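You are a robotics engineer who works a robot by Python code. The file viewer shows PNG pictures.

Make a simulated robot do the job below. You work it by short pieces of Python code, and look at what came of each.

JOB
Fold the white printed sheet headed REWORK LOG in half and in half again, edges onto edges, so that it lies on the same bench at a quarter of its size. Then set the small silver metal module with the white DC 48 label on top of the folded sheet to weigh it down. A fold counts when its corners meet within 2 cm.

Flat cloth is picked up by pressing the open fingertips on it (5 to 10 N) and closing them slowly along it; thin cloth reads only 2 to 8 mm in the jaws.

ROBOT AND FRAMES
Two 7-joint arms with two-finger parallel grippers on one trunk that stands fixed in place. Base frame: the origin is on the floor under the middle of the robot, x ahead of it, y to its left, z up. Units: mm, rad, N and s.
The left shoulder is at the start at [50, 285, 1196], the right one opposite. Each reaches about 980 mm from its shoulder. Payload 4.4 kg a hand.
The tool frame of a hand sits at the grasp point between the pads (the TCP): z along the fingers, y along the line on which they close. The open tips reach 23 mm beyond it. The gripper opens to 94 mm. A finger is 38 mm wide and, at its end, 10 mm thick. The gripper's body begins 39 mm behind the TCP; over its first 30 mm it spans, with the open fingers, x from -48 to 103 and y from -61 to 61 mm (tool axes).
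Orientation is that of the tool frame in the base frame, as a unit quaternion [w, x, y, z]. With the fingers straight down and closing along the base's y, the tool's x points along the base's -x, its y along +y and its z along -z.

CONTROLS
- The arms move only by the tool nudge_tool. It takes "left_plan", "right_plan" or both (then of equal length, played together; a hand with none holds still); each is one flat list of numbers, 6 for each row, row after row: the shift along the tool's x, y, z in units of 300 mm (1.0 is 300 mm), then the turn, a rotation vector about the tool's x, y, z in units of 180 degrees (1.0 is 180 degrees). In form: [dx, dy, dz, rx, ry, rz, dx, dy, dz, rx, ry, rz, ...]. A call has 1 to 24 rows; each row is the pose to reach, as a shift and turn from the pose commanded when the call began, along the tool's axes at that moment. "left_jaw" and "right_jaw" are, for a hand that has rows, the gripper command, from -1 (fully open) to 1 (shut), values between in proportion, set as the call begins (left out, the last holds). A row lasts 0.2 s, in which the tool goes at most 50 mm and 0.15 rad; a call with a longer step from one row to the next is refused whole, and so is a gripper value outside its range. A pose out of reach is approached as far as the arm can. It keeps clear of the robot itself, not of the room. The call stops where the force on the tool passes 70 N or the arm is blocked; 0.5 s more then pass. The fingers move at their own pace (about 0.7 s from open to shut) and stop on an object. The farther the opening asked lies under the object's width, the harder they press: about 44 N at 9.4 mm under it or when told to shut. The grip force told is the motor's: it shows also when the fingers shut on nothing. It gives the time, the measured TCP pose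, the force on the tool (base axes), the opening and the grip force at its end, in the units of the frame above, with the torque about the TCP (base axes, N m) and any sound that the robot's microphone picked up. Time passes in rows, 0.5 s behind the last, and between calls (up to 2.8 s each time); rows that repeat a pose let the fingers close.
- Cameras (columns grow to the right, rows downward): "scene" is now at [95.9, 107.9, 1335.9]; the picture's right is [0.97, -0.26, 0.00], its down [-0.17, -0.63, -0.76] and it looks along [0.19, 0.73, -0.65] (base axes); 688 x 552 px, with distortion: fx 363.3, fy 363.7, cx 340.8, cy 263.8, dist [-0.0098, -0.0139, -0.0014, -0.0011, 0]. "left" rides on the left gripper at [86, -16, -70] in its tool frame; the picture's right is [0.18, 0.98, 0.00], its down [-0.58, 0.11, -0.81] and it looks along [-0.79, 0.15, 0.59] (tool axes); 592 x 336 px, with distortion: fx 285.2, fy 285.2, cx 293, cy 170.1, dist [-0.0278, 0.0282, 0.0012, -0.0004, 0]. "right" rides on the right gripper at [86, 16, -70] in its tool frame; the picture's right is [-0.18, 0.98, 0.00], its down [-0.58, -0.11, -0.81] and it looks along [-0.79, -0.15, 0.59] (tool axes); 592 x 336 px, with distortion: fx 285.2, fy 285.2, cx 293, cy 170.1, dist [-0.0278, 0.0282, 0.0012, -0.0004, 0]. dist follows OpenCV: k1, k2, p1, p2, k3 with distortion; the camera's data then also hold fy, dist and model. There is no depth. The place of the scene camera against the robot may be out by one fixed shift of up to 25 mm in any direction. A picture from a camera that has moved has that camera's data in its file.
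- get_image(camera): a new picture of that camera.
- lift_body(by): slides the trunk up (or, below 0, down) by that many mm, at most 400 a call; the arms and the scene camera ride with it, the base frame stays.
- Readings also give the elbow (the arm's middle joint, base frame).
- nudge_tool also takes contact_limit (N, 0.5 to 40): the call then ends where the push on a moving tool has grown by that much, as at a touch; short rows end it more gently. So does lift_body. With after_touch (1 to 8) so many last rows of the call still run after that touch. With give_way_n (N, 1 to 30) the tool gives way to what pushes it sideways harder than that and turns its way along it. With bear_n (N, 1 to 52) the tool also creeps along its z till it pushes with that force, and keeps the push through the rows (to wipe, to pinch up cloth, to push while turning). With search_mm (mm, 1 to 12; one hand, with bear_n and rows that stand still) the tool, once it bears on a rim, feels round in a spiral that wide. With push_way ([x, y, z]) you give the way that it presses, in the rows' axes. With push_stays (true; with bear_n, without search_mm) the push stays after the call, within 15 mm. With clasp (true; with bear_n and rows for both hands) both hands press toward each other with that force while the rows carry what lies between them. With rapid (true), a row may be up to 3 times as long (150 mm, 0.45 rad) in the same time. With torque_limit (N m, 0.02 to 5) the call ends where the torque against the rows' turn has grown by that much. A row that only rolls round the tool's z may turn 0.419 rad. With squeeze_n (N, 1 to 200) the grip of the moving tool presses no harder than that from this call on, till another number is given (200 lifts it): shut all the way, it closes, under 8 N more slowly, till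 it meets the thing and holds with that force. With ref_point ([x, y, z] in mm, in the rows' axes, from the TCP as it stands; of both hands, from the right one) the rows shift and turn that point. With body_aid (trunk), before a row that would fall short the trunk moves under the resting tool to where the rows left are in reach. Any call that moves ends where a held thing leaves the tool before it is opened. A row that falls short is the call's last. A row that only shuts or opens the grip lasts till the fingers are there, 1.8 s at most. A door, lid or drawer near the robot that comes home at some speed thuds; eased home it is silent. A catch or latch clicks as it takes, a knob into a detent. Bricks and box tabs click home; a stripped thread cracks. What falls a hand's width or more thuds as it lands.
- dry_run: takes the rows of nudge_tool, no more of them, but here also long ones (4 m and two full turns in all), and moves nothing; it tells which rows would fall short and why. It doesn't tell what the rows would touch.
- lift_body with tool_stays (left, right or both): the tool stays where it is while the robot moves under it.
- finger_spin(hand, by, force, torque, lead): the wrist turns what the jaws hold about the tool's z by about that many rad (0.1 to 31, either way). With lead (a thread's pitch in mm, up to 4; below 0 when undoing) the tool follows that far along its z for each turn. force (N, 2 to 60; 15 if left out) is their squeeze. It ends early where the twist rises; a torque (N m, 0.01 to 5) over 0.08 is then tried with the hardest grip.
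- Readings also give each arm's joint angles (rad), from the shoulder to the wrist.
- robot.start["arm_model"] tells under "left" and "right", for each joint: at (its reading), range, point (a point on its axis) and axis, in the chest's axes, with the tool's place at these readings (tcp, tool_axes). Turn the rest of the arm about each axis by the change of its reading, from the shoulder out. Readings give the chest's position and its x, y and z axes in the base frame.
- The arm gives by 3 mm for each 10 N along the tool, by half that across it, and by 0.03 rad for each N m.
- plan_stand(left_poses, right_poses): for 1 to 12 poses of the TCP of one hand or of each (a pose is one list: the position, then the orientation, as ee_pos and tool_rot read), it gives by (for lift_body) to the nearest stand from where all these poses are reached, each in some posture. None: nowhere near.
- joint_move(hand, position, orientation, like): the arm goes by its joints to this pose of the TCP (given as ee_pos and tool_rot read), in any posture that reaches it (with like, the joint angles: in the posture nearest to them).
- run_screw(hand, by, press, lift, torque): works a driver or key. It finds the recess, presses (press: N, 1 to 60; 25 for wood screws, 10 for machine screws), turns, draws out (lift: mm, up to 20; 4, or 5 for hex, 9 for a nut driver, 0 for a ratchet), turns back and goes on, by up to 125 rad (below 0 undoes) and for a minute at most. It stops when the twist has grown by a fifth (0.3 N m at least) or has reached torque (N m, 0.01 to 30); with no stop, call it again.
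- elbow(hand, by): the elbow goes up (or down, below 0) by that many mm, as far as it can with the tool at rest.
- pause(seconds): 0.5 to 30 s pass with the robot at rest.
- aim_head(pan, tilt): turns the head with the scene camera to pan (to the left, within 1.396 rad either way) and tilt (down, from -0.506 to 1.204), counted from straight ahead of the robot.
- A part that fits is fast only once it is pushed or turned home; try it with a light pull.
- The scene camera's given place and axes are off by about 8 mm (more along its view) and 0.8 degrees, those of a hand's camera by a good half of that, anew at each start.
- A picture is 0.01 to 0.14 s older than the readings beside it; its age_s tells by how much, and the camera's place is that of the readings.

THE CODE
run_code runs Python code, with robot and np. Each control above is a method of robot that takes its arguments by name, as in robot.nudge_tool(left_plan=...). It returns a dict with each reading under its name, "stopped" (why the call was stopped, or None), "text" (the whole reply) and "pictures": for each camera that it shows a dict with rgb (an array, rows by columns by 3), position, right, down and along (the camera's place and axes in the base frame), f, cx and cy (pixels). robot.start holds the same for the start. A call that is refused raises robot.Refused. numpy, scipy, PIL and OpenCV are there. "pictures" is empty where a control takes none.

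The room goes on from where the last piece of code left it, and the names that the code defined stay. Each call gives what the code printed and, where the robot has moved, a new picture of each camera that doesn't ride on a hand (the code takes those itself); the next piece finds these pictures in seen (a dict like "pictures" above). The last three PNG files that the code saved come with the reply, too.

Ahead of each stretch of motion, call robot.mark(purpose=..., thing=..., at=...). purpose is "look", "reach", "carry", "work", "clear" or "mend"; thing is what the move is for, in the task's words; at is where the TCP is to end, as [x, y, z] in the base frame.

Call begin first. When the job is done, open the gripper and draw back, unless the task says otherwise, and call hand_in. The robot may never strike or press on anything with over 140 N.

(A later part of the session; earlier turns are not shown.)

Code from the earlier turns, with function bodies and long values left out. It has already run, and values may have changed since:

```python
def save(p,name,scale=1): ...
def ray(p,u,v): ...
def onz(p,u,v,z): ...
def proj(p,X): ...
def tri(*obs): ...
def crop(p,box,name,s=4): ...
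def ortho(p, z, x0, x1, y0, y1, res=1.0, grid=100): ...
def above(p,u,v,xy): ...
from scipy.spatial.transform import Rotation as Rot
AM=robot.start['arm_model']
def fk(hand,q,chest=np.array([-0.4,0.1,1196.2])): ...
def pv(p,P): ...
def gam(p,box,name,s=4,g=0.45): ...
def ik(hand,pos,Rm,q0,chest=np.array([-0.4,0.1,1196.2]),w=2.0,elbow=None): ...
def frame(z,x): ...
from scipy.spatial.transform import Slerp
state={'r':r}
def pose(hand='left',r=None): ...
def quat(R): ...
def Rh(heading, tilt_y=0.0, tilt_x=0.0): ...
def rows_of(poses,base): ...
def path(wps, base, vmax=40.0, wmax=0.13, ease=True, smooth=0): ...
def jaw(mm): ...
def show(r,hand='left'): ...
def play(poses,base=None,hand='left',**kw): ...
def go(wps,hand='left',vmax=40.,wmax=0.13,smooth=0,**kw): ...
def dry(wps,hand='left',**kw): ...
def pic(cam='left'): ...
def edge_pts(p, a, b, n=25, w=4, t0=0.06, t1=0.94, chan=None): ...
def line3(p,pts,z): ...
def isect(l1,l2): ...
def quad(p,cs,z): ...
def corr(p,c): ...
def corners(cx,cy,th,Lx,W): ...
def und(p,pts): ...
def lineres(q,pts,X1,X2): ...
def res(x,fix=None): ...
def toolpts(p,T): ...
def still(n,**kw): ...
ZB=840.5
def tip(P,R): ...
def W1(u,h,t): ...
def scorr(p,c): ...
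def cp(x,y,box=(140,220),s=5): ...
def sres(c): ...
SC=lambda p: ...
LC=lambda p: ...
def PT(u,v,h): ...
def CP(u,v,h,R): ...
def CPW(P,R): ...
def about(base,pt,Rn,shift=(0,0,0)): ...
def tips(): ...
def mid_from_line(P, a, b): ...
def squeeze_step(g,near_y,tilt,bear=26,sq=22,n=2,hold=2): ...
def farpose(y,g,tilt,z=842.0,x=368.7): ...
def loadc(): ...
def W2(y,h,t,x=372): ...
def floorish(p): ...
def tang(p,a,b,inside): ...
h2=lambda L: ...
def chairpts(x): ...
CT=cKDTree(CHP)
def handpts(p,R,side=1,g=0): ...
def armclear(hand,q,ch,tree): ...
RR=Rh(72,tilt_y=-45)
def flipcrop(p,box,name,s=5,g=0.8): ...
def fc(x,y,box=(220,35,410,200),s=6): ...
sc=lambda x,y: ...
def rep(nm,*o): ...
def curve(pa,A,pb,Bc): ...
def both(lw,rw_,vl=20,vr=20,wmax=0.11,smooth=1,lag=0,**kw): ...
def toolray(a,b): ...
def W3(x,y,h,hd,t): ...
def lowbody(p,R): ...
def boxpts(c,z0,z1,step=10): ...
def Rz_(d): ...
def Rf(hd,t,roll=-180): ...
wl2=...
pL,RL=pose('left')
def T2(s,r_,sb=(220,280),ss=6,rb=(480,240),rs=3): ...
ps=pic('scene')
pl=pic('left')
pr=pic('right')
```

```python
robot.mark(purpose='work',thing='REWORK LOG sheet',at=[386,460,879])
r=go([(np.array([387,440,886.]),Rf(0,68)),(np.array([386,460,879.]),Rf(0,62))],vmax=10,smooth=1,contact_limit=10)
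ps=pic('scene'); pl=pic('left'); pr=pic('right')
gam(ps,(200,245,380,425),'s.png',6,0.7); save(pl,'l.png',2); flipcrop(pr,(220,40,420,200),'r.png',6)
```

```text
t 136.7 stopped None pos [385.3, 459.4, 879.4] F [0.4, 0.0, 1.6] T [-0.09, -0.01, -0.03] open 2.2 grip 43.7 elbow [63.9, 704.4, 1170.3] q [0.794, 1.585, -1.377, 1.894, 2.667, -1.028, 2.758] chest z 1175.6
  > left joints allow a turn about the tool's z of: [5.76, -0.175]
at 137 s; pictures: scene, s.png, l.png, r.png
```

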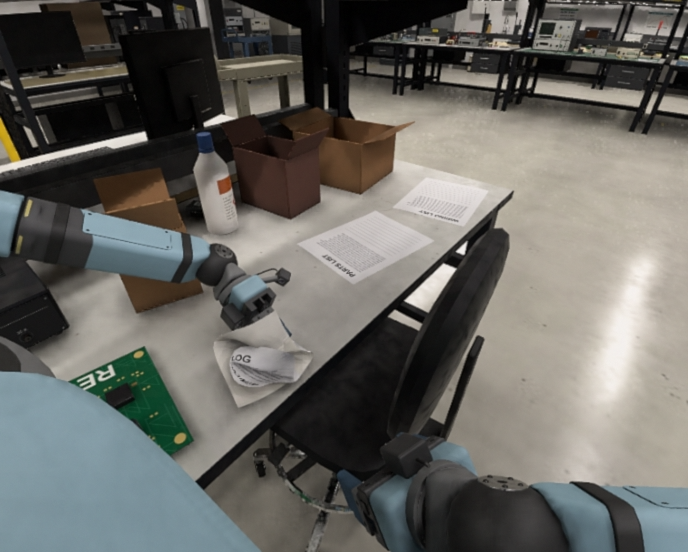

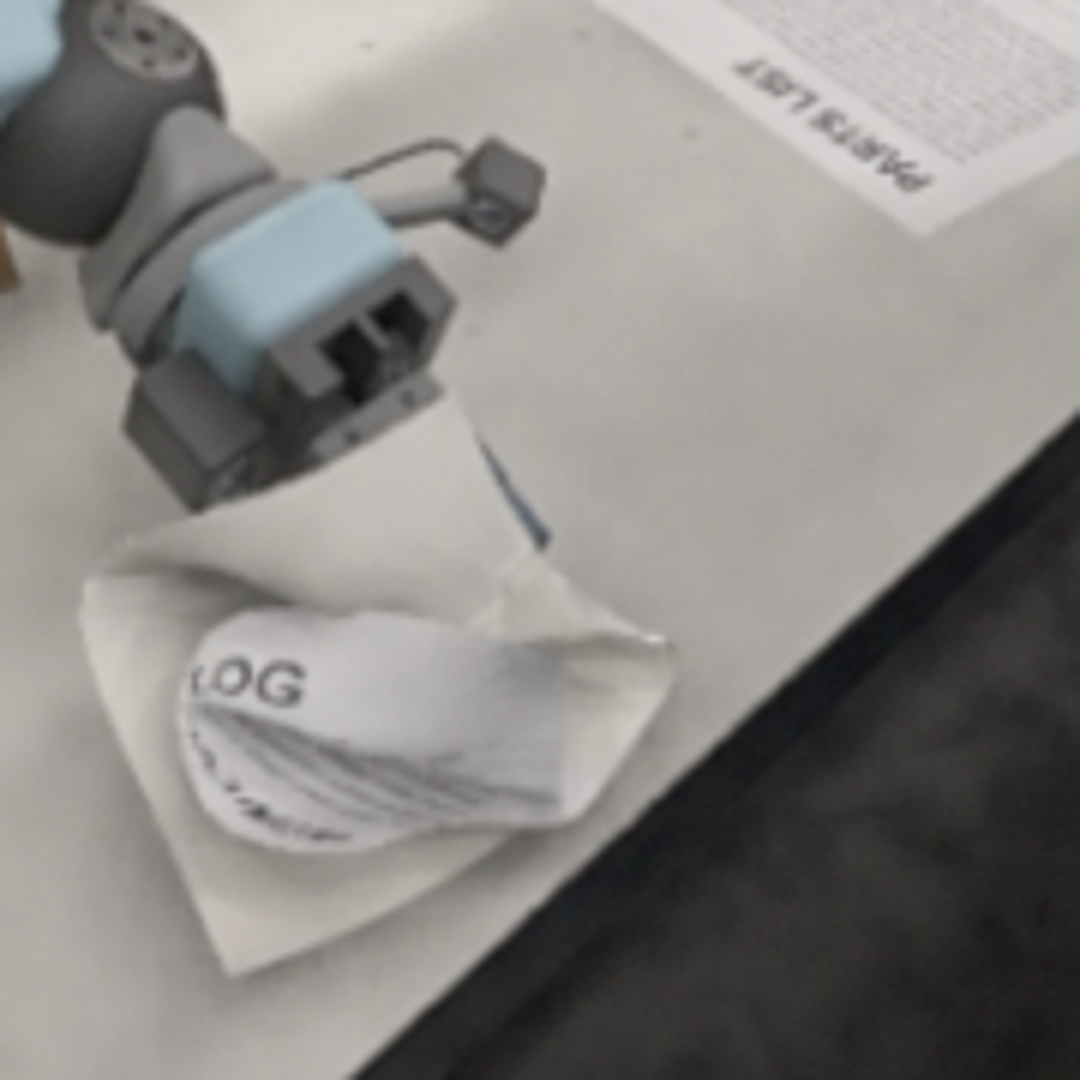

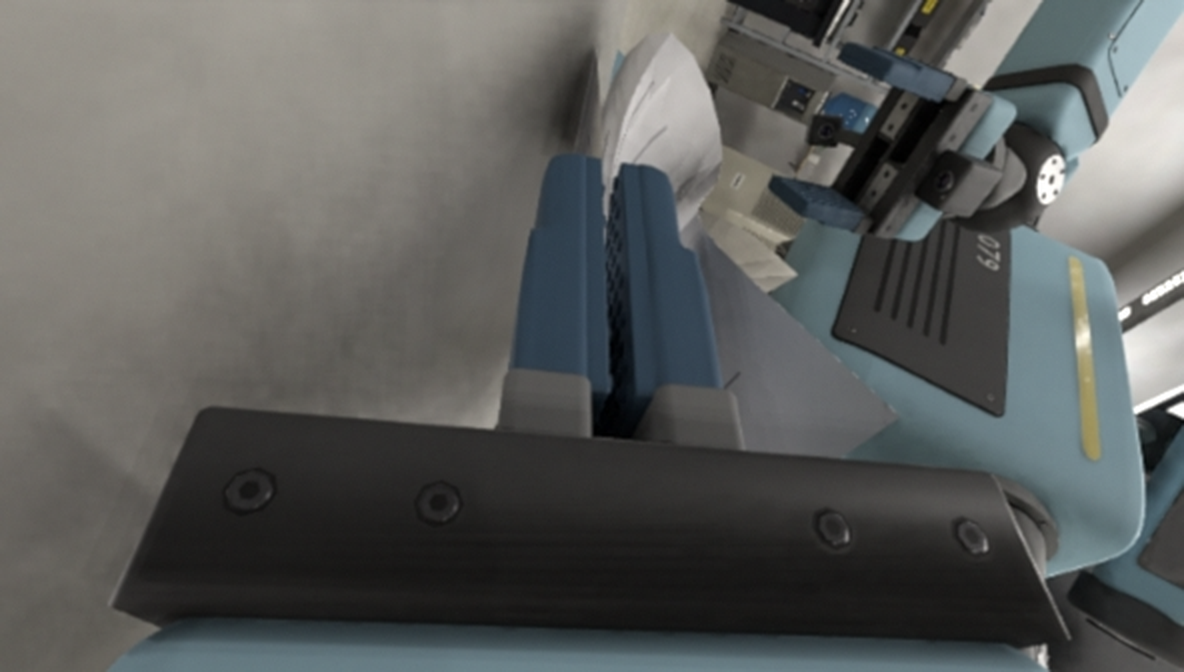

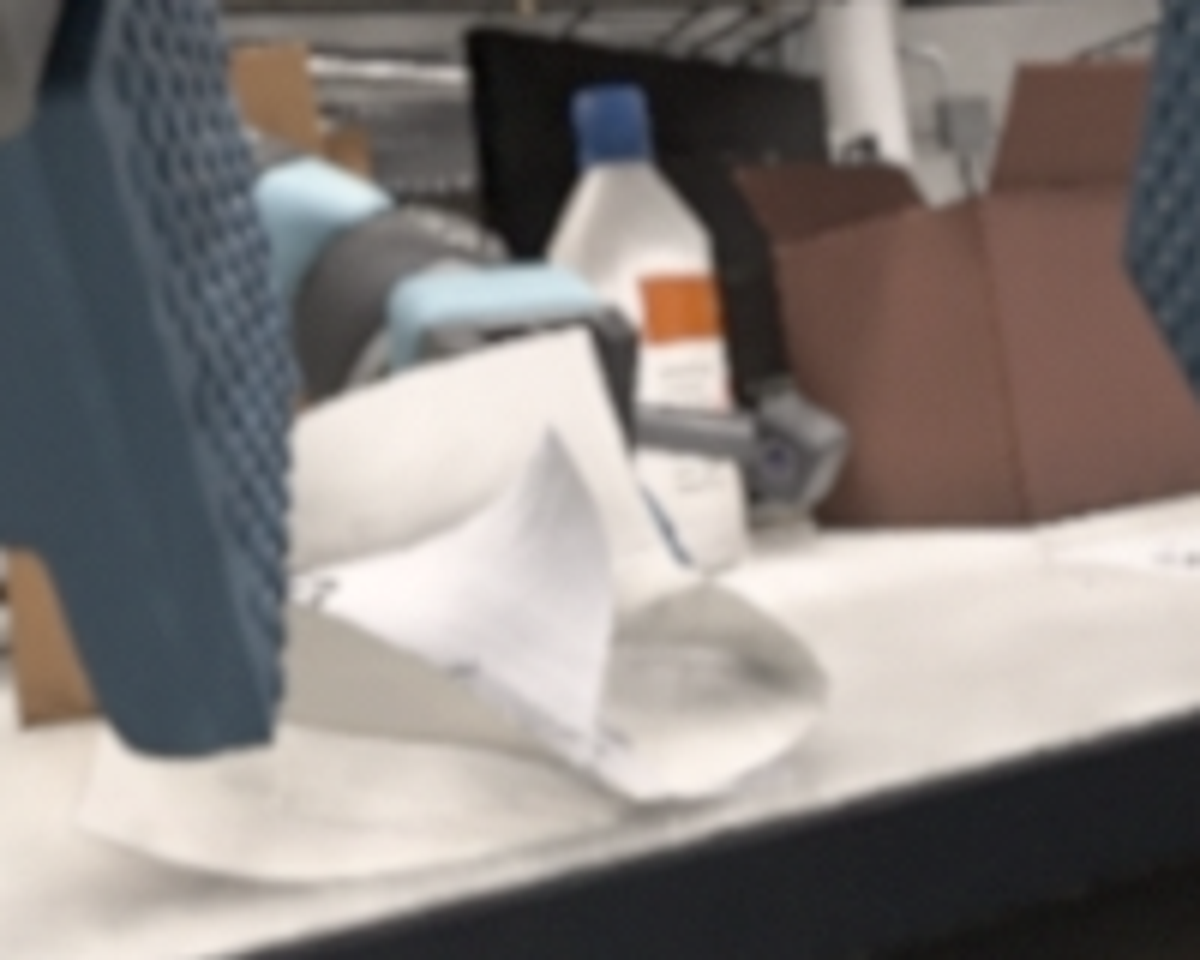

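```python
pL,RL=pose('left')
for n,s,r_ in [("A' corner",(232,978),(80,828)),('far hinge end',(675,645),(828,685)),('A far corner',(448,388),(585,328)),('B far corner',(562,652),(552,428)),('B bottom',(570,825),(640,797)),('A lens top',(530,555),(700,575)),('B edge mid',(370,615),(440,530))]:
    print(n,*T2(s,r_,(200,245),6,(420,200),6))
gam(ps,(205,300,325,415),'s.png',9,1.3)
flipcrop(pr,(265,50,415,160),'r.png',8,1.8)
crop(pl,(270,0,470,240),'l.png',4)
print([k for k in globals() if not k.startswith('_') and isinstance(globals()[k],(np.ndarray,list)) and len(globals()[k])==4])
```

```text
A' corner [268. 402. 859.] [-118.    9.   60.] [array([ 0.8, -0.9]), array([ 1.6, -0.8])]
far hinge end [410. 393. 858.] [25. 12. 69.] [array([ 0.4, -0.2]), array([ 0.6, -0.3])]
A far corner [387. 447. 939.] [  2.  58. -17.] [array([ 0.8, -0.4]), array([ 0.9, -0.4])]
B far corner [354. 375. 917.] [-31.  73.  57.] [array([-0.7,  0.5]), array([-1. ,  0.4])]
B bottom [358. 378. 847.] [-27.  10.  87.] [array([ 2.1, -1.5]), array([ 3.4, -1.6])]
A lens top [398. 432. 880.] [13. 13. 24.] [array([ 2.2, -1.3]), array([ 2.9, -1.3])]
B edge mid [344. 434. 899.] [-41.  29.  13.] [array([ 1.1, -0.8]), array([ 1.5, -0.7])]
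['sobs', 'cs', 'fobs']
at 137 s; pictures: s.png, r.png, l.png
```

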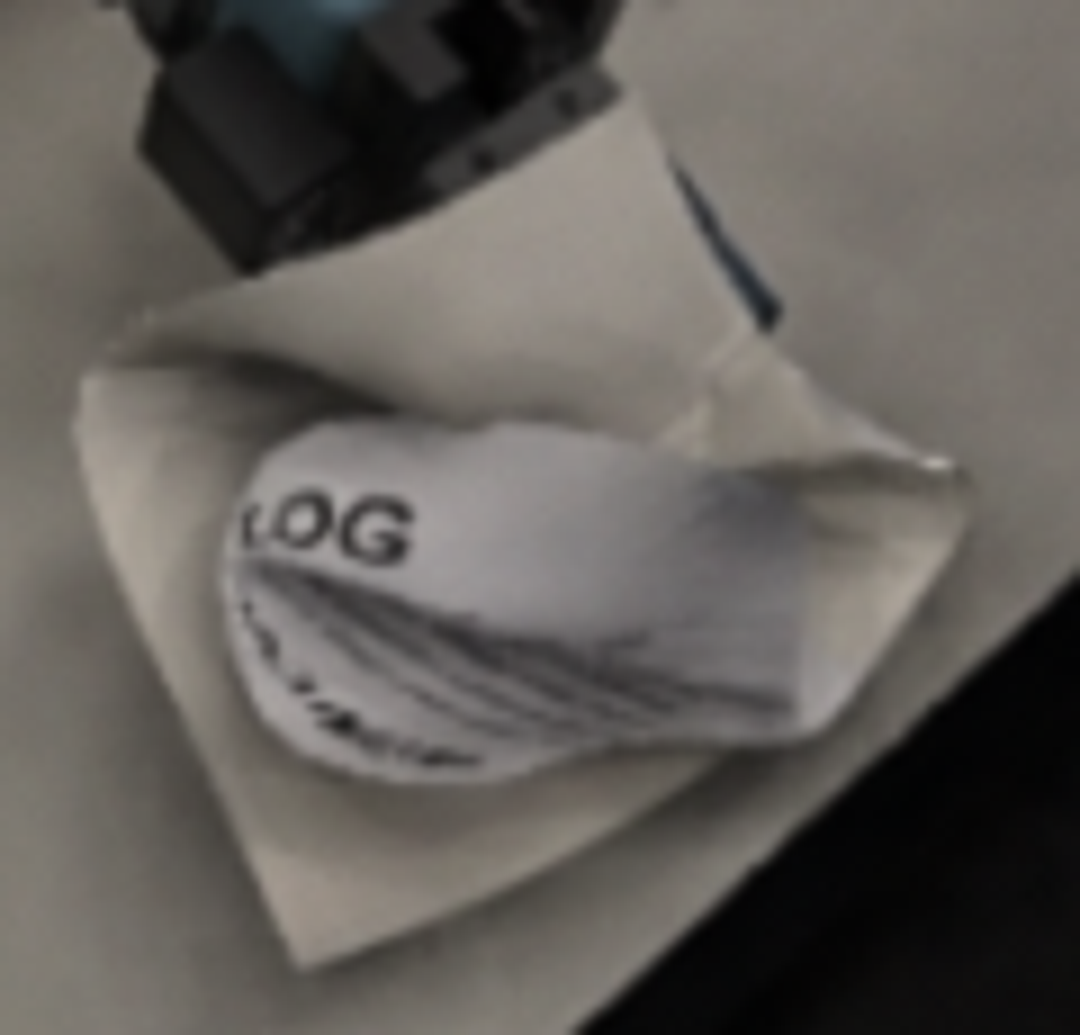

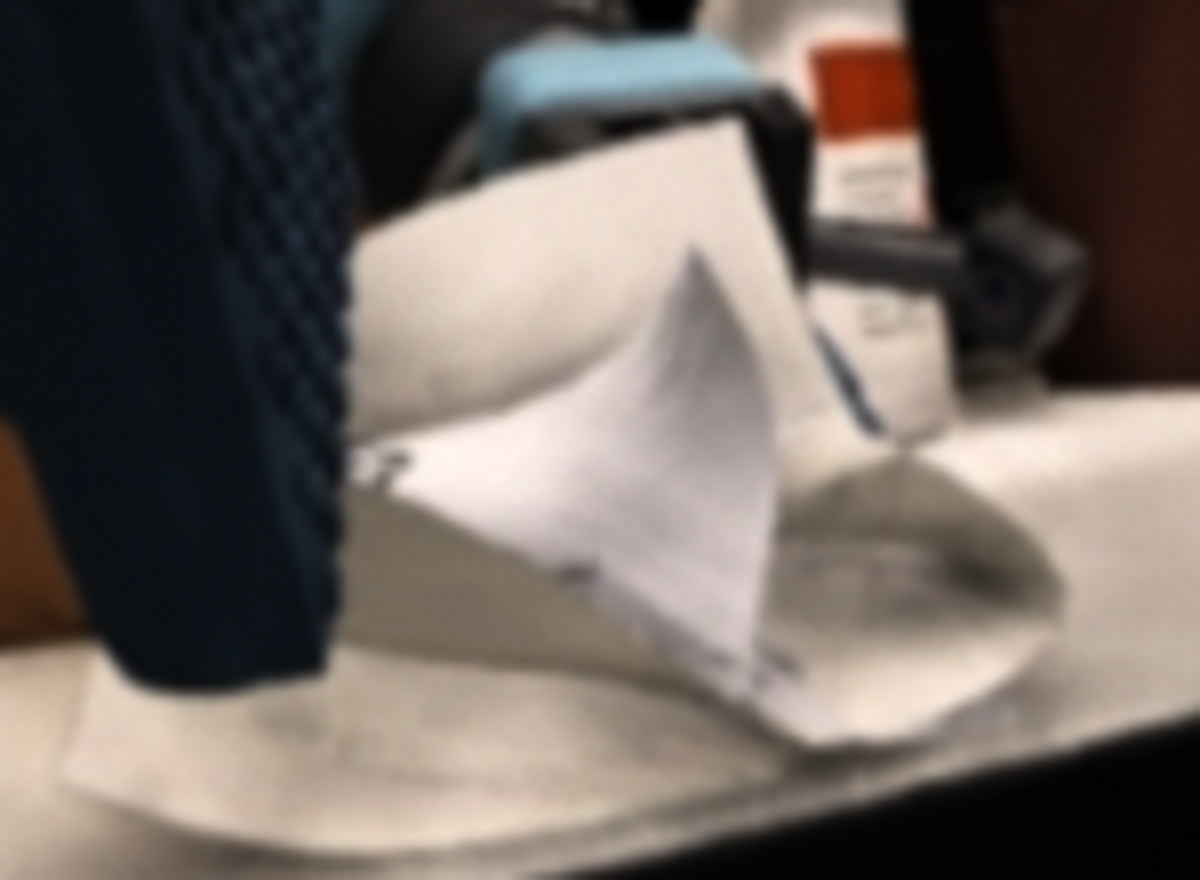

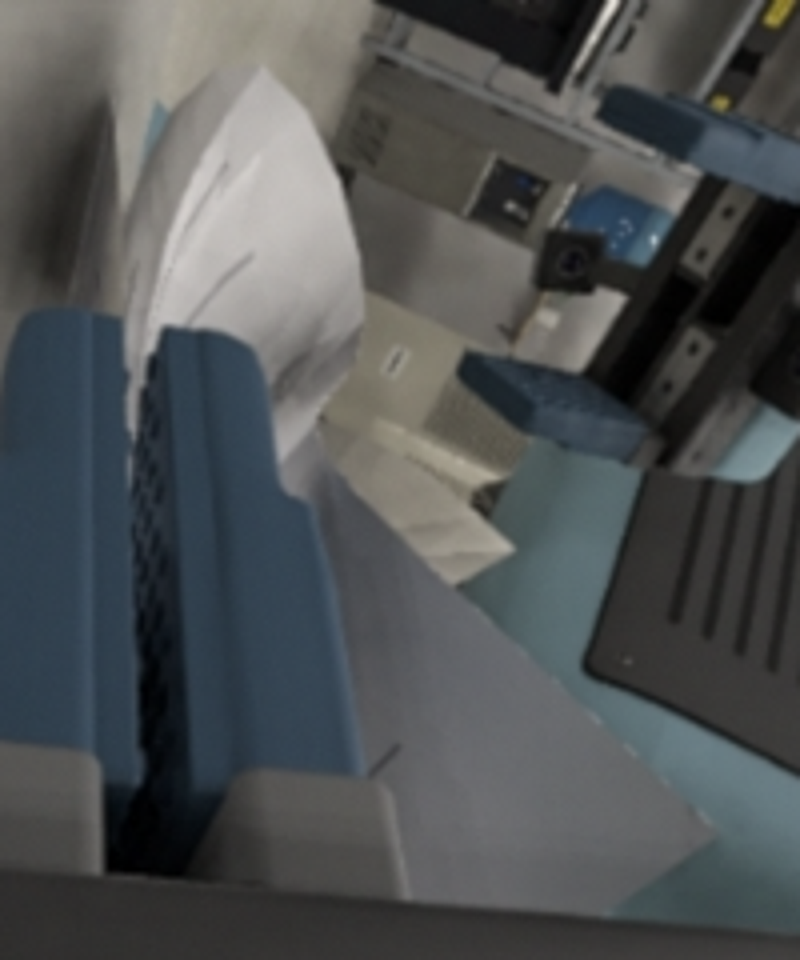

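```python
def rpx(x,y,box=(265,50,415,160),s=8): return (box[2]-x/s-.5,box[3]-y/s-.5)
def lpx(x,y,o=(270,0),s=4): return (o[0]+x/s-.5,o[1]+y/s-.5)
def spx(x,y,o=(205,300),s=9): return (o[0]+x/s-.5,o[1]+y/s-.5)
print('B corner',tri((SC(ps),*spx(803,485)),(pr,*rpx(695,245)),(LC(pl),*lpx(515,550))))
print('A corner',tri((SC(ps),*spx(630,90)),(pr,*rpx(740,118)),(LC(pl),*lpx(718,833))))
print('hinge end',tri((SC(ps),*spx(970,490)),(pr,*rpx(1063,595)),(LC(pl),*lpx(262,68))))
def curve(c1,pts1,c2,pts2):
    pts2=np.array(pts2,float); t=np.linspace(0,len(pts2)-1,200); D=np.c_[np.interp(t,range(len(pts2)),pts2[:,0]),np.interp(t,range(len(pts2)),pts2[:,1])]
    out=[]
    for u in pts1:
        res=[tri((c1,*u),(c2,*v)) for v in D]; e=[np.linalg.norm(np.r_[a[1][0],a[1][1]]) for a in res]; i=int(np.argmin(e)); out.append(res[i][0]); print('  ',res[i][0].round(),round(e[i],1),round(t[i],2))
    return np.array(out)
print('free edge B'); 
fe=curve(pr,[rpx(*a) for a in [(725,285),(752,335),(772,400),(775,470)]],LC(pl),[lpx(*a) for a in [(515,550),(470,495),(400,450),(330,420)]])
print('free edge B scene'); 
fe=curve(pr,[rpx(*a) for a in [(725,285),(752,335),(772,400),(775,470),(765,580),(750,690)]],SC(ps),[spx(*a) for a in [(803,485),(806,600),(797,720)]])
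print('open edge B'); 
oe=curve(pr,[rpx(*a) for a in [(665,290),(635,340),(570,385),(480,415),(380,440)]],SC(ps),[spx(*a) for a in [(803,485),(720,462),(620,440),(520,420),(440,428),(340,420),(265,460),(225,560)]])
print("open edge B'"); 
oe2=curve(pr,[rpx(*a) for a in [(380,495),(480,545),(580,600),(680,670),(750,715),(805,748)]],SC(ps),[spx(*a) for a in [(225,560),(230,640),(280,740),(370,782),(480,783),(600,745),(700,742),(800,745)]])
```

```text
B corner (array([352.76, 374.68, 918.08]), [array([-1.8,  0.2]), array([0.1, 0.7]), array([ 0.8, -4.3])])
A corner (array([387.06, 446.72, 939.2 ]), [array([ 0.6, -0.7]), array([ 0.9, -0.1]), array([-1.7, -1.5])])
hinge end (array([407.84, 388.91, 858.58]), [array([ 0.8, -0.3]), array([ 0.8, -0. ]), array([-1.1,  0.7])])
free edge B
   [359. 383. 911.] 0.0 0.66
   [363. 385. 904.] 0.0 1.33
   [366. 387. 894.] 0.1 2.11
   [365. 386. 884.] 0.0 2.98
free edge B scene
   [357. 376. 911.] 0.0 0.1
   [362. 383. 904.] 0.0 0.01
   [366. 387. 894.] 0.0 0.11
   [365. 387. 884.] 0.0 0.47
   [360. 384. 870.] 0.0 1.18
   [356. 382. 856.] 0.0 1.8
open edge B
   [353. 391. 912.] 0.0 0.95
   [352. 405. 905.] 0.0 1.55
   [347. 426. 899.] 0.0 2.53
   [337. 444. 896.] 0.0 3.8
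   [325. 463. 893.] 0.0 5.1
open edge B'
   [308. 380. 890.] 0.2 4.75
   [320. 379. 882.] 0.1 5.38
   [332. 376. 873.] 0.0 6.12
   [343. 374. 862.] 0.1 6.75
   [351. 376. 854.] 1.8 7.0
   [357. 380. 846.] 4.7 7.0
at 137 s; pictures: none, as the robot has not moved
```

```python
def unit(v): v=np.array(v,float); return v/np.linalg.norm(v)
def Rzy(z,y):
    z=unit(z); y=np.array(y,float); y=unit(y-z*(y@z)); return np.c_[np.cross(y,z),y,z]
CB=np.array([353,375,917.])
Rg=Rzy((0.24,0.76,-0.60),(-0.82,-0.12,-0.55)); Re=Rzy((0.68,0.70,-0.22),(0,-0.25,-0.96))
print(Rg.round(2),Re.round(2))
pre=(CB-45*Rg[:,2],Rg); gr=(CB+4*Rg[:,2],Rg); en=(np.array([276,381,903.]),Re)
dry([pre,gr,en],'right')
ch=np.array(state['r']['chest position']); q=np.array(state['r']['right_joint angles'])
for pp,RR_ in path([pre,gr,en],pose('right'),40,0.25):
    q,e=ik('right',pp,RR_,q,ch); hp=handpts(pp,RR_,1,30); ins=hp[:,1]>366
    print(pp.round(),round(e,1),q.round(2),'chair',armclear('right',q,ch,CT),'h',(hp[ins,2].min()-ZB).round() if ins.any() else None)
```

```text
[[ 0.49 -0.84  0.24]
 [-0.63 -0.15  0.76]
 [-0.6  -0.53 -0.6 ]] [[ 0.73 -0.02  0.68]
 [-0.66 -0.28  0.7 ]
 [ 0.17 -0.96 -0.22]]
right hand would fall short: row 3 (row 3: joint 2, 5 at its end (1 is at the shoulder); short by 50.0 mm and 0.628 rad; no clear posture reaches the last pose from here; it does with the tool turned by [0.017, 0.14, 0.506] rad about the base axes; with body_aid the robot looks for a place from which the rows are in reach)
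[303. 193. 929.] 0.0 [ 1.38 -0.   -1.82  2.09 -2.57  1.01 -2.09] chair (201, 109) h None
[313. 230. 933.] 0.0 [ 1.44 -0.09 -1.84  1.99 -2.57  0.95 -2.2 ] chair (178, 92) h None
[323. 268. 936.] 0.0 [ 1.49 -0.17 -1.86  1.89 -2.57  0.88 -2.31] chair (159, 66) h None
[333. 306. 940.] 0.0 [ 1.54 -0.25 -1.88  1.79 -2.57  0.79 -2.42] chair (144, 56) h None
[343. 343. 943.] 0.0 [ 1.59 -0.33 -1.91  1.67 -2.56  0.7  -2.52] chair (130, 43) h 85.0
[352. 372. 919.] 0.0 [ 1.51 -0.38 -1.92  1.54 -2.55  0.67 -2.6 ] chair (108, 40) h 39.0
[339. 379. 912.] 0.0 [ 1.33 -0.38 -1.84  1.55 -2.73  0.88 -2.82] chair (119, 51) h 32.0
[320. 379. 909.] 21.8 [ 1.27 -0.38 -1.83  1.6  -2.84  1.03 -2.98] chair (134, 56) h 30.0
[301. 380. 907.] 65.2 [ 1.41 -0.38 -1.89  1.68 -2.84  1.1  -2.98] chair (152, 59) h 30.0
[285. 381. 904.] 102.0 [ 1.51 -0.38 -1.93  1.76 -2.84  1.15 -2.98] chair (168, 71) h 14.0
[276. 381. 903.] 125.8 [ 1.57 -0.38 -1.95  1.8  -2.84  1.18 -2.98] chair (178, 76) h 4.0
at 137 s; pictures: scene
```

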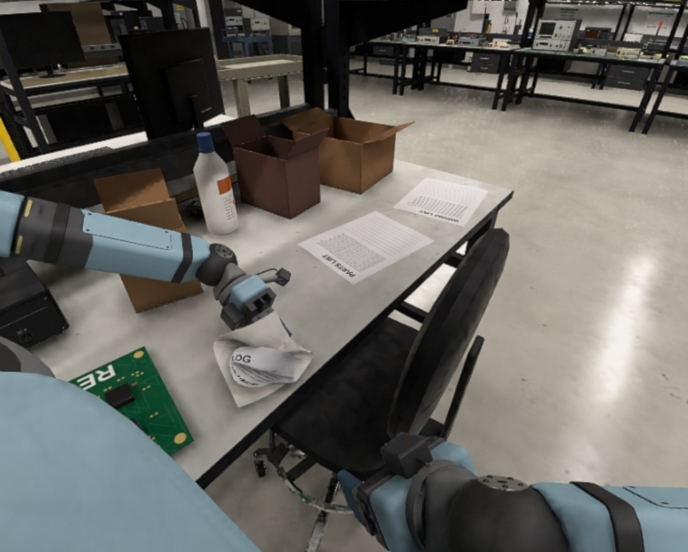

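```python
def rotv(a,d): return Rot.from_rotvec(unit(a)*np.radians(d)).as_matrix()
ch=np.array(state['r']['chest position']); q0=np.array(state['r']['right_joint angles'])
def test(wps,hand='right',q=None,g=30,step=30,verbose=False,start=None):
    q=q0.copy() if q is None else q.copy(); worst=0; cm=999; hm=999; mg=9; rg=np.array(AM[hand]['range'])
    for pp,RR_ in path(wps,start or pose(hand),step,0.2):
        q,e=ik(hand,pp,RR_,q,ch); hp=handpts(pp,RR_,1 if hand=='right' else -1,g); ins=hp[:,1]>366
        worst=max(worst,e); cm=min(cm,*armclear(hand,q,ch,CT)); 
        if ins.any(): hm=min(hm,hp[ins,2].min()-ZB)
        if verbose: print(pp.round(),round(e,1),q.round(2),armclear(hand,q,ch,CT))
    return round(worst,1),cm,round(hm),q.round(2)
for flip in (0,180):
  for al in (0,20,35,50):
    for ex in (276,):
        A=rotv([0,1,0],al)  # about tool y
        for sgn in (1,):
            G=Rg@A.T@Rz_(flip) if (Re@A.T)[1,2]>Re[1,2] or al==0 else Rg@A@Rz_(flip)
            E=Re@A.T@Rz_(flip) if (Re@A.T)[1,2]>Re[1,2] or al==0 else Re@A@Rz_(flip)
            pre=(CB-45*G[:,2],G); w=[pre,(CB+4*G[:,2],G),(np.array([ex,381,903.]),E)]
            if flip: w=[((pose('right')[0]+pre[0])/2,RR@Rz_(70))]+w
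            print(flip,al,G[:,2].round(2),E[:,2].round(2),test(w[:-1]),test(w))
```

```text
0 0 [ 0.24  0.76 -0.6 ] [ 0.68  0.7  -0.22] (np.float64(0.0), 39, 35, array([ 1.47, -0.38, -1.9 ,  1.52, -2.55,  0.68, -2.65])) (np.float64(125.8), 39, 4, array([ 1.57, -0.38, -1.95,  1.8 , -2.84,  1.18, -2.98]))
0 20 [ 0.06  0.93 -0.36] [ 0.39  0.88 -0.27] (np.float64(0.0), 17, 38, array([ 1.26, -0.26, -1.81,  1.51, -2.84,  0.37, -2.69])) (np.float64(105.2), 20, 29, array([ 1.63, -0.38, -1.97,  1.76, -2.84,  0.84, -2.98]))
0 35 [-0.09  0.99 -0.15] [ 0.14  0.95 -0.28] (np.float64(0.0), 7, 42, array([ 1.09, -0.21, -1.72,  1.45, -2.84,  0.09, -2.89])) (np.float64(100.3), 8, 30, array([ 1.66, -0.38, -1.98,  1.71, -2.84,  0.55, -2.98]))
0 50 [-0.22  0.97  0.07] [-0.12  0.95 -0.27] (np.float64(0.0), -2, 46, array([ 1.02, -0.22, -1.7 ,  1.35, -2.84, -0.25, -2.96])) (np.float64(103.3), -3, 29, array([ 1.68, -0.38, -2.  ,  1.64, -2.84,  0.24, -2.98]))
180 0 [ 0.24  0.76 -0.6 ] [ 0.68  0.7  -0.22] (np.float64(0.0), 72, 35, array([ 0.57, -0.38, -1.24,  1.52, -2.84,  1.1 , -0.53])) (np.float64(118.7), 72, 4, array([ 1.43, -0.38, -1.88,  1.74, -2.84,  1.19, -0.09]))
180 20 [ 0.06  0.93 -0.36] [ 0.39  0.88 -0.27] (np.float64(0.0), 32, 38, array([ 0.51, -0.32, -1.18,  1.51, -2.52,  0.79, -0.83])) (np.float64(57.1), 33, 29, array([-0.05, -0.38, -1.05,  1.63, -2.84,  0.62, -2.14]))
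180 35 [-0.09  0.99 -0.15] [ 0.14  0.95 -0.28] (np.float64(0.0), 10, 42, array([ 0.53, -0.28, -1.19,  1.45, -2.05,  0.57, -1.2 ])) (np.float64(0.1), 8, 30, array([ 0.36, -0.3 , -1.3 ,  1.62, -2.84,  0.69, -1.59]))
180 50 [-0.22  0.97  0.07] [-0.12  0.95 -0.27] (np.float64(0.0), -2, 46, array([ 0.46, -0.31, -1.1 ,  1.35, -1.51,  0.64, -1.81])) (np.float64(0.0), -1, 29, array([ 0.56, -0.26, -1.36,  1.56, -2.32,  0.62, -1.81]))
at 137 s; pictures: none, as the robot has not moved
```

```python
rgR=np.array(AM['right']['range'])
def sols(hand,pp,R_,n=30,seed=0):
    rs=np.random.RandomState(seed); out=[]; rg=np.array(AM[hand]['range'])
    for i in range(n):
        q=rs.uniform(rg[:,0],rg[:,1]); q[:4]=[rs.uniform(0.2,1.8),-0.2,rs.uniform(-2,-0.9),1.6] if hand=='right' else q[:4]
        q,e=ik(hand,pp,R_,q,ch,w=0.3)
        if e<1.5: out.append(q)
    return out
for flip in (0,180):
  for al in (0,15,25):
    A=rotv([0,1,0],al); G=Rg@A.T@Rz_(flip) if (Re@A.T)[1,2]>Re[1,2] or al==0 else Rg@A@Rz_(flip); E=Re@A.T@Rz_(flip) if (Re@A.T)[1,2]>Re[1,2] or al==0 else Re@A@Rz_(flip)
    for ex in (276,310):
        S=sols('right',CB+4*G[:,2],G,14); ok=[]
        for q in S:
            t=test([(np.array([ex,381,903.]),E)],q=q,start=(CB+4*G[:,2],G))
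            if t[0]<1.5: ok.append((t[1],q.round(2),t[3]))
        ok.sort(key=lambda a:-a[0])
        print(flip,al,ex,len(S),len(ok),ok[:2])
```

```text
0 0 276 14 11 [(46, array([ 1.1 , -0.31, -1.63,  1.52,  0.53, -0.88,  0.04]), array([ 0.66, -0.38, -1.7 ,  1.56, -0.52, -1.17, -0.5 ])), (46, array([ 0.57, -0.38, -1.24,  1.52,  0.3 , -1.1 , -0.53]), array([ 0.64, -0.38, -1.69,  1.56, -0.52, -1.17, -0.52]))]
0 0 310 14 11 [(44, array([ 1.1 , -0.31, -1.63,  1.52,  0.53, -0.88,  0.04]), array([ 0.84, -0.38, -1.75,  1.53, -0.4 , -1.18, -0.37])), (44, array([ 0.57, -0.38, -1.24,  1.52,  0.3 , -1.1 , -0.53]), array([ 0.67, -0.36, -1.64,  1.53, -0.5 , -1.11, -0.53]))]
0 15 276 14 11 [(26, array([ 1.13, -0.25, -1.69,  1.52,  0.49, -0.54,  0.12]), array([ 1.07, -0.38, -1.88,  1.61, -0.21, -1.02, -0.18])), (26, array([ 0.4 , -0.38, -1.1 ,  1.52,  0.48, -0.92, -0.88]), array([ 0.38, -0.32, -1.44,  1.61, -0.35, -0.82, -1.01]))]
0 15 310 14 11 [(24, array([ 1.13, -0.25, -1.69,  1.52,  0.49, -0.54,  0.12]), array([ 1.18, -0.38, -1.92,  1.58, -0.18, -0.97, -0.07])), (24, array([ 0.4 , -0.38, -1.1 ,  1.52,  0.48, -0.92, -0.88]), array([ 0.42, -0.32, -1.4 ,  1.58, -0.29, -0.78, -1.03]))]
0 25 276 14 11 [(23, array([ 1.13, -0.23, -1.72,  1.5 ,  0.41, -0.31,  0.2 ]), array([ 1.17, -0.36, -1.91,  1.63, -0.16, -0.82, -0.1 ])), (23, array([ 0.34, -0.38, -1.04,  1.5 ,  0.7 , -0.83, -1.13]), array([ 0.32, -0.31, -1.34,  1.63, -0.04, -0.72, -1.34]))]
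0 25 310 14 11 [(22, array([ 1.13, -0.23, -1.72,  1.5 ,  0.41, -0.31,  0.2 ]), array([ 1.19, -0.33, -1.89,  1.59, -0.15, -0.75, -0.1 ])), (22, array([ 0.34, -0.38, -1.04,  1.5 ,  0.7 , -0.83, -1.13]), array([ 0.38, -0.31, -1.3 ,  1.59,  0.04, -0.69, -1.37]))]
180 0 276 13 4 [(83, array([ 0.57, -0.38, -1.24,  1.52,  0.3 , -1.1 ,  2.61]), array([ 0.64, -0.38, -1.69,  1.56, -0.52, -1.17,  2.62])), (83, array([ 0.57, -0.38, -1.24,  1.52,  0.3 , -1.1 ,  2.61]), array([ 0.64, -0.38, -1.69,  1.56, -0.52, -1.17,  2.62]))]
180 0 310 13 4 [(81, array([ 0.57, -0.38, -1.24,  1.52,  0.3 , -1.1 ,  2.61]), array([ 0.67, -0.36, -1.64,  1.53, -0.5 , -1.11,  2.61])), (81, array([ 0.57, -0.38, -1.24,  1.52,  0.3 , -1.1 ,  2.61]), array([ 0.67, -0.36, -1.64,  1.53, -0.5 , -1.11,  2.61]))]
180 15 276 13 4 [(60, array([ 0.4 , -0.38, -1.1 ,  1.52,  0.48, -0.92,  2.26]), array([ 0.38, -0.32, -1.44,  1.61, -0.35, -0.82,  2.14])), (60, array([ 0.4 , -0.38, -1.1 ,  1.52,  0.48, -0.92,  2.26]), array([ 0.38, -0.32, -1.44,  1.61, -0.35, -0.82,  2.14]))]
180 15 310 13 4 [(58, array([ 0.4 , -0.38, -1.1 ,  1.52,  0.48, -0.92,  2.26]), array([ 0.42, -0.32, -1.4 ,  1.58, -0.29, -0.78,  2.11])), (58, array([ 0.4 , -0.38, -1.1 ,  1.52,  0.48, -0.92,  2.26]), array([ 0.42, -0.32, -1.4 ,  1.58, -0.29, -0.78,  2.11]))]
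180 25 276 14 4 [(51, array([ 0.34, -0.38, -1.04,  1.5 ,  0.7 , -0.83,  2.01]), array([ 0.32, -0.31, -1.34,  1.63, -0.04, -0.72,  1.8 ])), (51, array([ 0.34, -0.38, -1.04,  1.5 ,  0.7 , -0.83,  2.01]), array([ 0.32, -0.31, -1.34,  1.63, -0.04, -0.72,  1.8 ]))]
180 25 310 14 4 [(50, array([ 0.34, -0.38, -1.04,  1.5 ,  0.7 , -0.83,  2.01]), array([ 0.38, -0.31, -1.3 ,  1.59,  0.04, -0.69,  1.77])), (50, array([ 0.34, -0.38, -1.04,  1.5 ,  0.7 , -0.83,  2.01]), array([ 0.38, -0.31, -1.3 ,  1.59,  0.04, -0.69,  1.77]))]
at 137 s; pictures: none, as the robot has not moved
```

```python
def GE(al,flip,frac=1.0):
    A=rotv([0,1,0],al); A=A.T if (Re@A.T)[1,2]>=Re[1,2] else A
    G=Rg@A@Rz_(flip); E=Re@A@Rz_(flip)
    E=Slerp([0,1],Rot.from_matrix([G,E]))(frac).as_matrix()
    return G,E
import io,contextlib
for flip in (0,180):
  for al in (0,12,24):
    for ex in (280,325):
        G,E=GE(al,flip); pre=(CB-45*G[:,2],G); w=[pre,(CB+4*G[:,2],G),(np.array([ex,381,903.]),E)]
        if flip: w=[((pose('right')[0]+pre[0])/2,RR@Rz_(70))]+w
        d=robot.dry_run(right_plan=rows_of(w,pose('right')))
        print(flip,al,ex,d['text'][:330])
```

```text
0 0 280 right hand would fall short: row 3 (row 3: joint 2, 5 at its end (1 is at the shoulder); short by 48.0 mm and 0.628 rad; no clear posture reaches the last pose from here; it does with the tool turned by [0.0, 0.07, 0.244] rad about the base axes; with body_aid the robot looks for a place from which the rows are in reach)
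0 0 325 right hand would fall short: row 3 (row 3: joint 2, 5 at its end (1 is at the shoulder); short by 20.0 mm and 0.593 rad; no clear posture reaches the last pose from here; it does with the tool turned by [-0.14, 0.175, 0.14] rad about the base axes; with body_aid the robot looks for a place from which the rows are in reach)
0 12 280 right hand would fall short: row 3 (row 3: joint 5, 7 at its end (1 is at the shoulder); short by 57.0 mm and 0.768 rad; no clear posture reaches the last pose from here; it does with the tool turned by [-0.157, 0.14, 0.157] rad about the base axes; with body_aid the robot looks for a place from which the rows are in reach)
0 12 325 right hand would fall short: row 3 (row 3: joint 5, 7 at its end (1 is at the shoulder); short by 23.0 mm and 0.733 rad; another posture of the arm reaches the last pose; with body_aid the robot looks for a place from which the rows are in reach)
0 24 280 right hand would fall short: row 3 (row 3: joint 5, 7 at its end (1 is at the shoulder); short by 58.0 mm and 0.785 rad; another posture of the arm reaches the last pose; with body_aid the robot looks for a place from which the rows are in reach)
0 24 325 right hand would fall short: row 3 (row 3: joint 5, 7 at its end (1 is at the shoulder); short by 25.0 mm and 0.785 rad; another posture of the arm reaches the last pose; with body_aid the robot looks for a place from which the rows are in reach)
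180 0 280 right hand would fall short: row 4 (row 4: joint 2, 5 at its end (1 is at the shoulder); short by 45.0 mm and 0.646 rad; no clear posture reaches the last pose from here; it does with the tool turned by [0.017, 0.14, 0.506] rad about the base axes; with body_aid the robot looks for a place from which the rows are in reach)
180 0 325 right hand would fall short: row 4 (row 4: joint 2, 5 at its end (1 is at the shoulder); short by 18.0 mm and 0.611 rad; no clear posture reaches the last pose from here; it does with the tool turned by [0.14, -0.07, 0.209] rad about the base axes; with body_aid the robot looks for a place from which the rows are in reach)
180 12 280 right hand would fall short: row 4 (row 4: joint 5 at its end (1 is at the shoulder); short by 52.0 mm and 0.75 rad; no clear posture reaches the last pose from here; it does with the tool turned by [0.0, 0.07, 0.244] rad about the base axes; with body_aid the robot looks for a place from which the rows are in reach)
180 12 325 right hand would fall short: row 4 (row 4: joint 5 at its end (1 is at the shoulder); short by 21.0 mm and 0.698 rad; another posture of the arm reaches the last pose; with body_aid the robot looks for a place from which the rows are in reach)
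180 24 280 right hand would fall short: row 4 (row 4: the arm would meet the robot's body; short by 34.0 mm and 0.489 rad; the last pose is in reach with the trunk moved by 50.0 mm; with body_aid the robot looks for a place from which the rows are in reach)
180 24 325 right hand would fall short: row 4 (row 4: the arm would meet the robot's body; short by 11.0 mm and 0.367 rad; another posture of the arm reaches the last pose; with body_aid the robot looks for a place from which the rows are in reach)
at 137 s; pictures: scene
```

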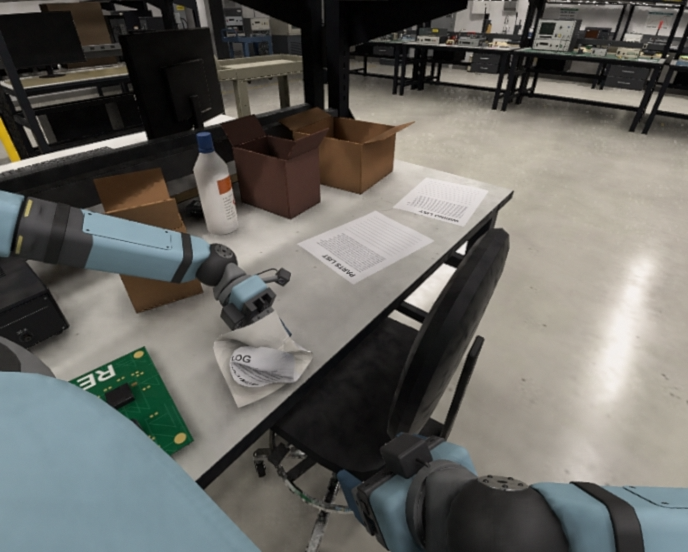

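```python
G=Rg@Rz_(180)
pre=(CB-45*G[:,2],G); mid=((pose('right')[0]+pre[0])/2,RR@Rz_(70))
for hd in (55,65,75):
  for tl in (50,60):
    for (ex,ey) in ((280,378),(305,360)):
        z=np.array([np.cos(np.radians(hd))*np.sin(np.radians(tl)),np.sin(np.radians(hd))*np.sin(np.radians(tl)),-np.cos(np.radians(tl))])
        E=Rzy(z,(0.1,0.25,0.96))
        d=robot.dry_run(right_plan=rows_of([mid,pre,(CB+4*G[:,2],G),(np.array([ex,ey,905.]),E)],pose('right')))
        print(hd,tl,ex,ey,np.degrees(Rot.from_matrix((Re@Rz_(180)).T@E).as_rotvec()).round(),d['text'][:150])
```

```text
55 50 280 378 [26. 12.  2.] right hand would fall short: row 4 (row 4: the arm would meet the robot's body; short by 38.0 mm and 0.384 rad; no clear posture reaches the last pose
55 50 305 360 [26. 12.  2.] every row is in reach
55 60 280 378 [16. 11.  3.] right hand would fall short: row 4 (row 4: the arm would meet the robot's body; short by 22.0 mm and 0.244 rad; no clear posture reaches the last pose
55 60 305 360 [16. 11.  3.] right hand would fall short: row 4 (row 4: joint 2, 5 at its end (1 is at the shoulder); short by 5.0 mm and 0.07 rad; the last pose is in reach with 
65 50 280 378 [25. 20.  0.] right hand would fall short: row 4 (row 4: the arm would meet the robot's body; short by 11.0 mm and 0.122 rad; no clear posture reaches the last pose
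65 50 305 360 [25. 20.  0.] every row is in reach
65 60 280 378 [15. 19.  2.] right hand would fall short: row 4 (row 4: joint 2, 5 at its end (1 is at the shoulder); short by 7.0 mm and 0.07 rad; the last pose is in reach with 
65 60 305 360 [15. 19.  2.] every row is in reach
75 50 280 378 [25. 28. -1.] every row is in reach
75 50 305 360 [25. 28. -1.] every row is in reach
75 60 280 378 [15. 28.  1.] every row is in reach
75 60 305 360 [15. 28.  1.] every row is in reach
at 137 s; pictures: scene
```

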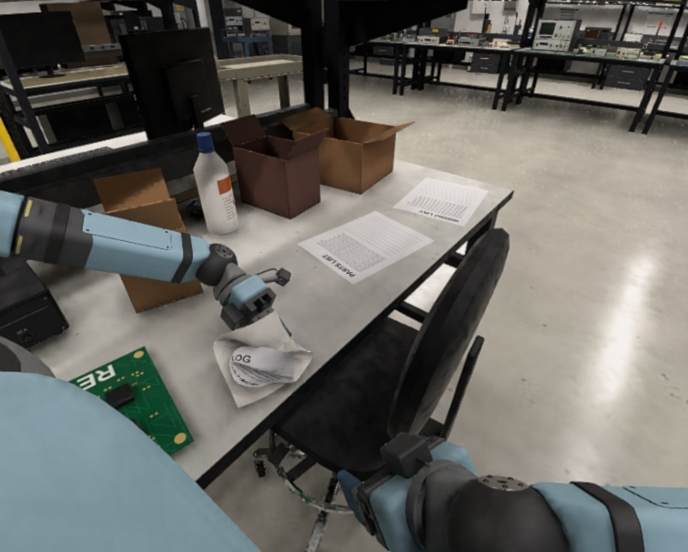

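```python
G,_=GE(18,180); print(G.round(2))
z=np.array([np.cos(np.radians(73))*np.sin(np.radians(60)),np.sin(np.radians(73))*np.sin(np.radians(60)),-0.5]); E=Rzy(z,(0.1,0.25,0.96))
pre=(CB-50*G[:,2]+[4,0,-4],G)
p0,R0=pose('right')
mid=((p0+pre[0])/2+[-10,0,15],Rot.from_matrix(R0).as_matrix()@Rz_(70))
mid=(mid[0],Slerp([0,1],Rot.from_matrix([R0,G]))(0.55).as_matrix())
print(np.degrees(Rot.from_matrix(R0.T@G).as_rotvec()))
w=[mid,pre]
dry(w+[(CB+2*G[:,2],G),(np.array([284,378,905.]),E)],'right')
q0=np.array(state['r']['right_joint angles']); print(test(w+[(CB+2*G[:,2],G)],verbose=True))
```

```text
[[-0.54  0.84  0.08]
 [ 0.36  0.15  0.92]
 [ 0.76  0.53 -0.39]]
[-31.27   5.1  134.55]
every row is in reach
[299. 180. 928.] 0.0 [ 1.33  0.04 -1.78  2.12 -2.54  1.03 -1.99] (207, 108)
[302. 192. 931.] 0.0 [ 1.27  0.04 -1.72  2.08 -2.49  1.01 -1.9 ] (196, 97)
[304. 203. 933.] 0.0 [ 1.2   0.04 -1.67  2.05 -2.45  1.   -1.8 ] (185, 87)
[307. 215. 936.] 0.0 [ 1.14  0.03 -1.61  2.02 -2.42  0.99 -1.71] (175, 80)
[310. 226. 939.] 0.0 [ 1.07  0.02 -1.56  1.99 -2.4   0.98 -1.6 ] (165, 75)
[312. 238. 941.] 0.0 [ 1.01  0.   -1.5   1.96 -2.39  0.98 -1.49] (155, 73)
[315. 250. 944.] 0.0 [ 0.94 -0.02 -1.45  1.93 -2.39  0.97 -1.38] (146, 74)
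[321. 263. 943.] 0.0 [ 0.86 -0.04 -1.4   1.88 -2.4   0.95 -1.27] (133, 73)
[328. 278. 940.] 0.0 [ 0.79 -0.07 -1.35  1.84 -2.41  0.94 -1.16] (119, 69)
[335. 292. 938.] 0.0 [ 0.72 -0.1  -1.3   1.8  -2.44  0.92 -1.05] (107, 63)
[342. 306. 936.] 0.0 [ 0.64 -0.14 -1.25  1.75 -2.47  0.9  -0.94] (96, 52)
[349. 320. 934.] 0.0 [ 0.57 -0.19 -1.2   1.71 -2.52  0.89 -0.82] (86, 38)
[353. 340. 929.] 0.0 [ 0.52 -0.24 -1.18  1.65 -2.55  0.87 -0.76] (77, 33)
[353. 363. 921.] 0.0 [ 0.52 -0.29 -1.19  1.57 -2.56  0.83 -0.77] (71, 39)
[353. 377. 916.] 0.0 [ 0.52 -0.31 -1.2   1.52 -2.56  0.81 -0.78] (67, 48)
(np.float64(0.0), 33, 38, array([ 0.52, -0.31, -1.2 ,  1.52, -2.56,  0.81, -0.78]))
at 137 s; pictures: scene
```

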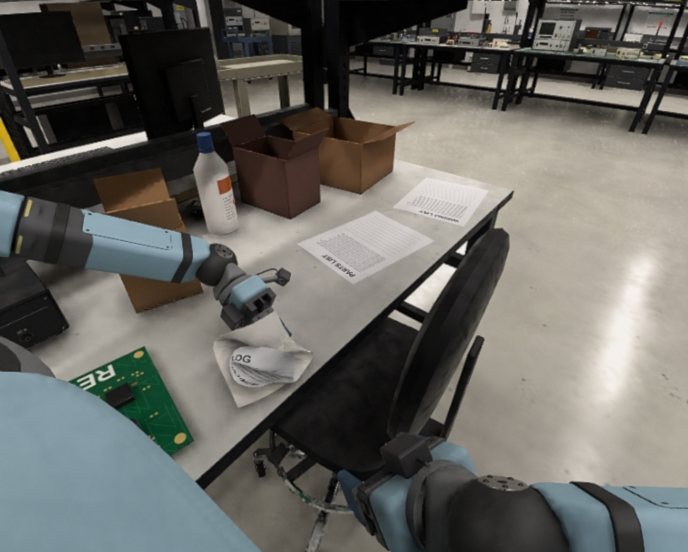

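```python
robot.mark(purpose='reach',thing='REWORK LOG sheet',at=[float(v) for v in pre[0].round()])
r=go(w,'right',vmax=30,wmax=0.135,smooth=1,right_jaw=jaw(40))
ps1=pic('scene'); pl1=pic('left'); pr1=pic('right')
gam(ps1,(200,270,380,450),'s.png',5,0.9); save(pl1,'l.png',2); save(pr1,'r.png',2)
```

```text
t 141.2 stopped None pos [353.7, 329.8, 929.0] F [-0.1, 0.9, -1.0] T [-0.03, 0.02, 0.0] open 39.6 grip 0.0 elbow [265.8, -178.9, 831.5] q [0.543, -0.213, -1.192, 1.672, -2.538, 0.859, -0.733] chest z 1175.9
  > right joints allow a turn about the tool's z of: [0.0, -3.491]
at 141 s; pictures: scene, s.png, l.png, r.png
```

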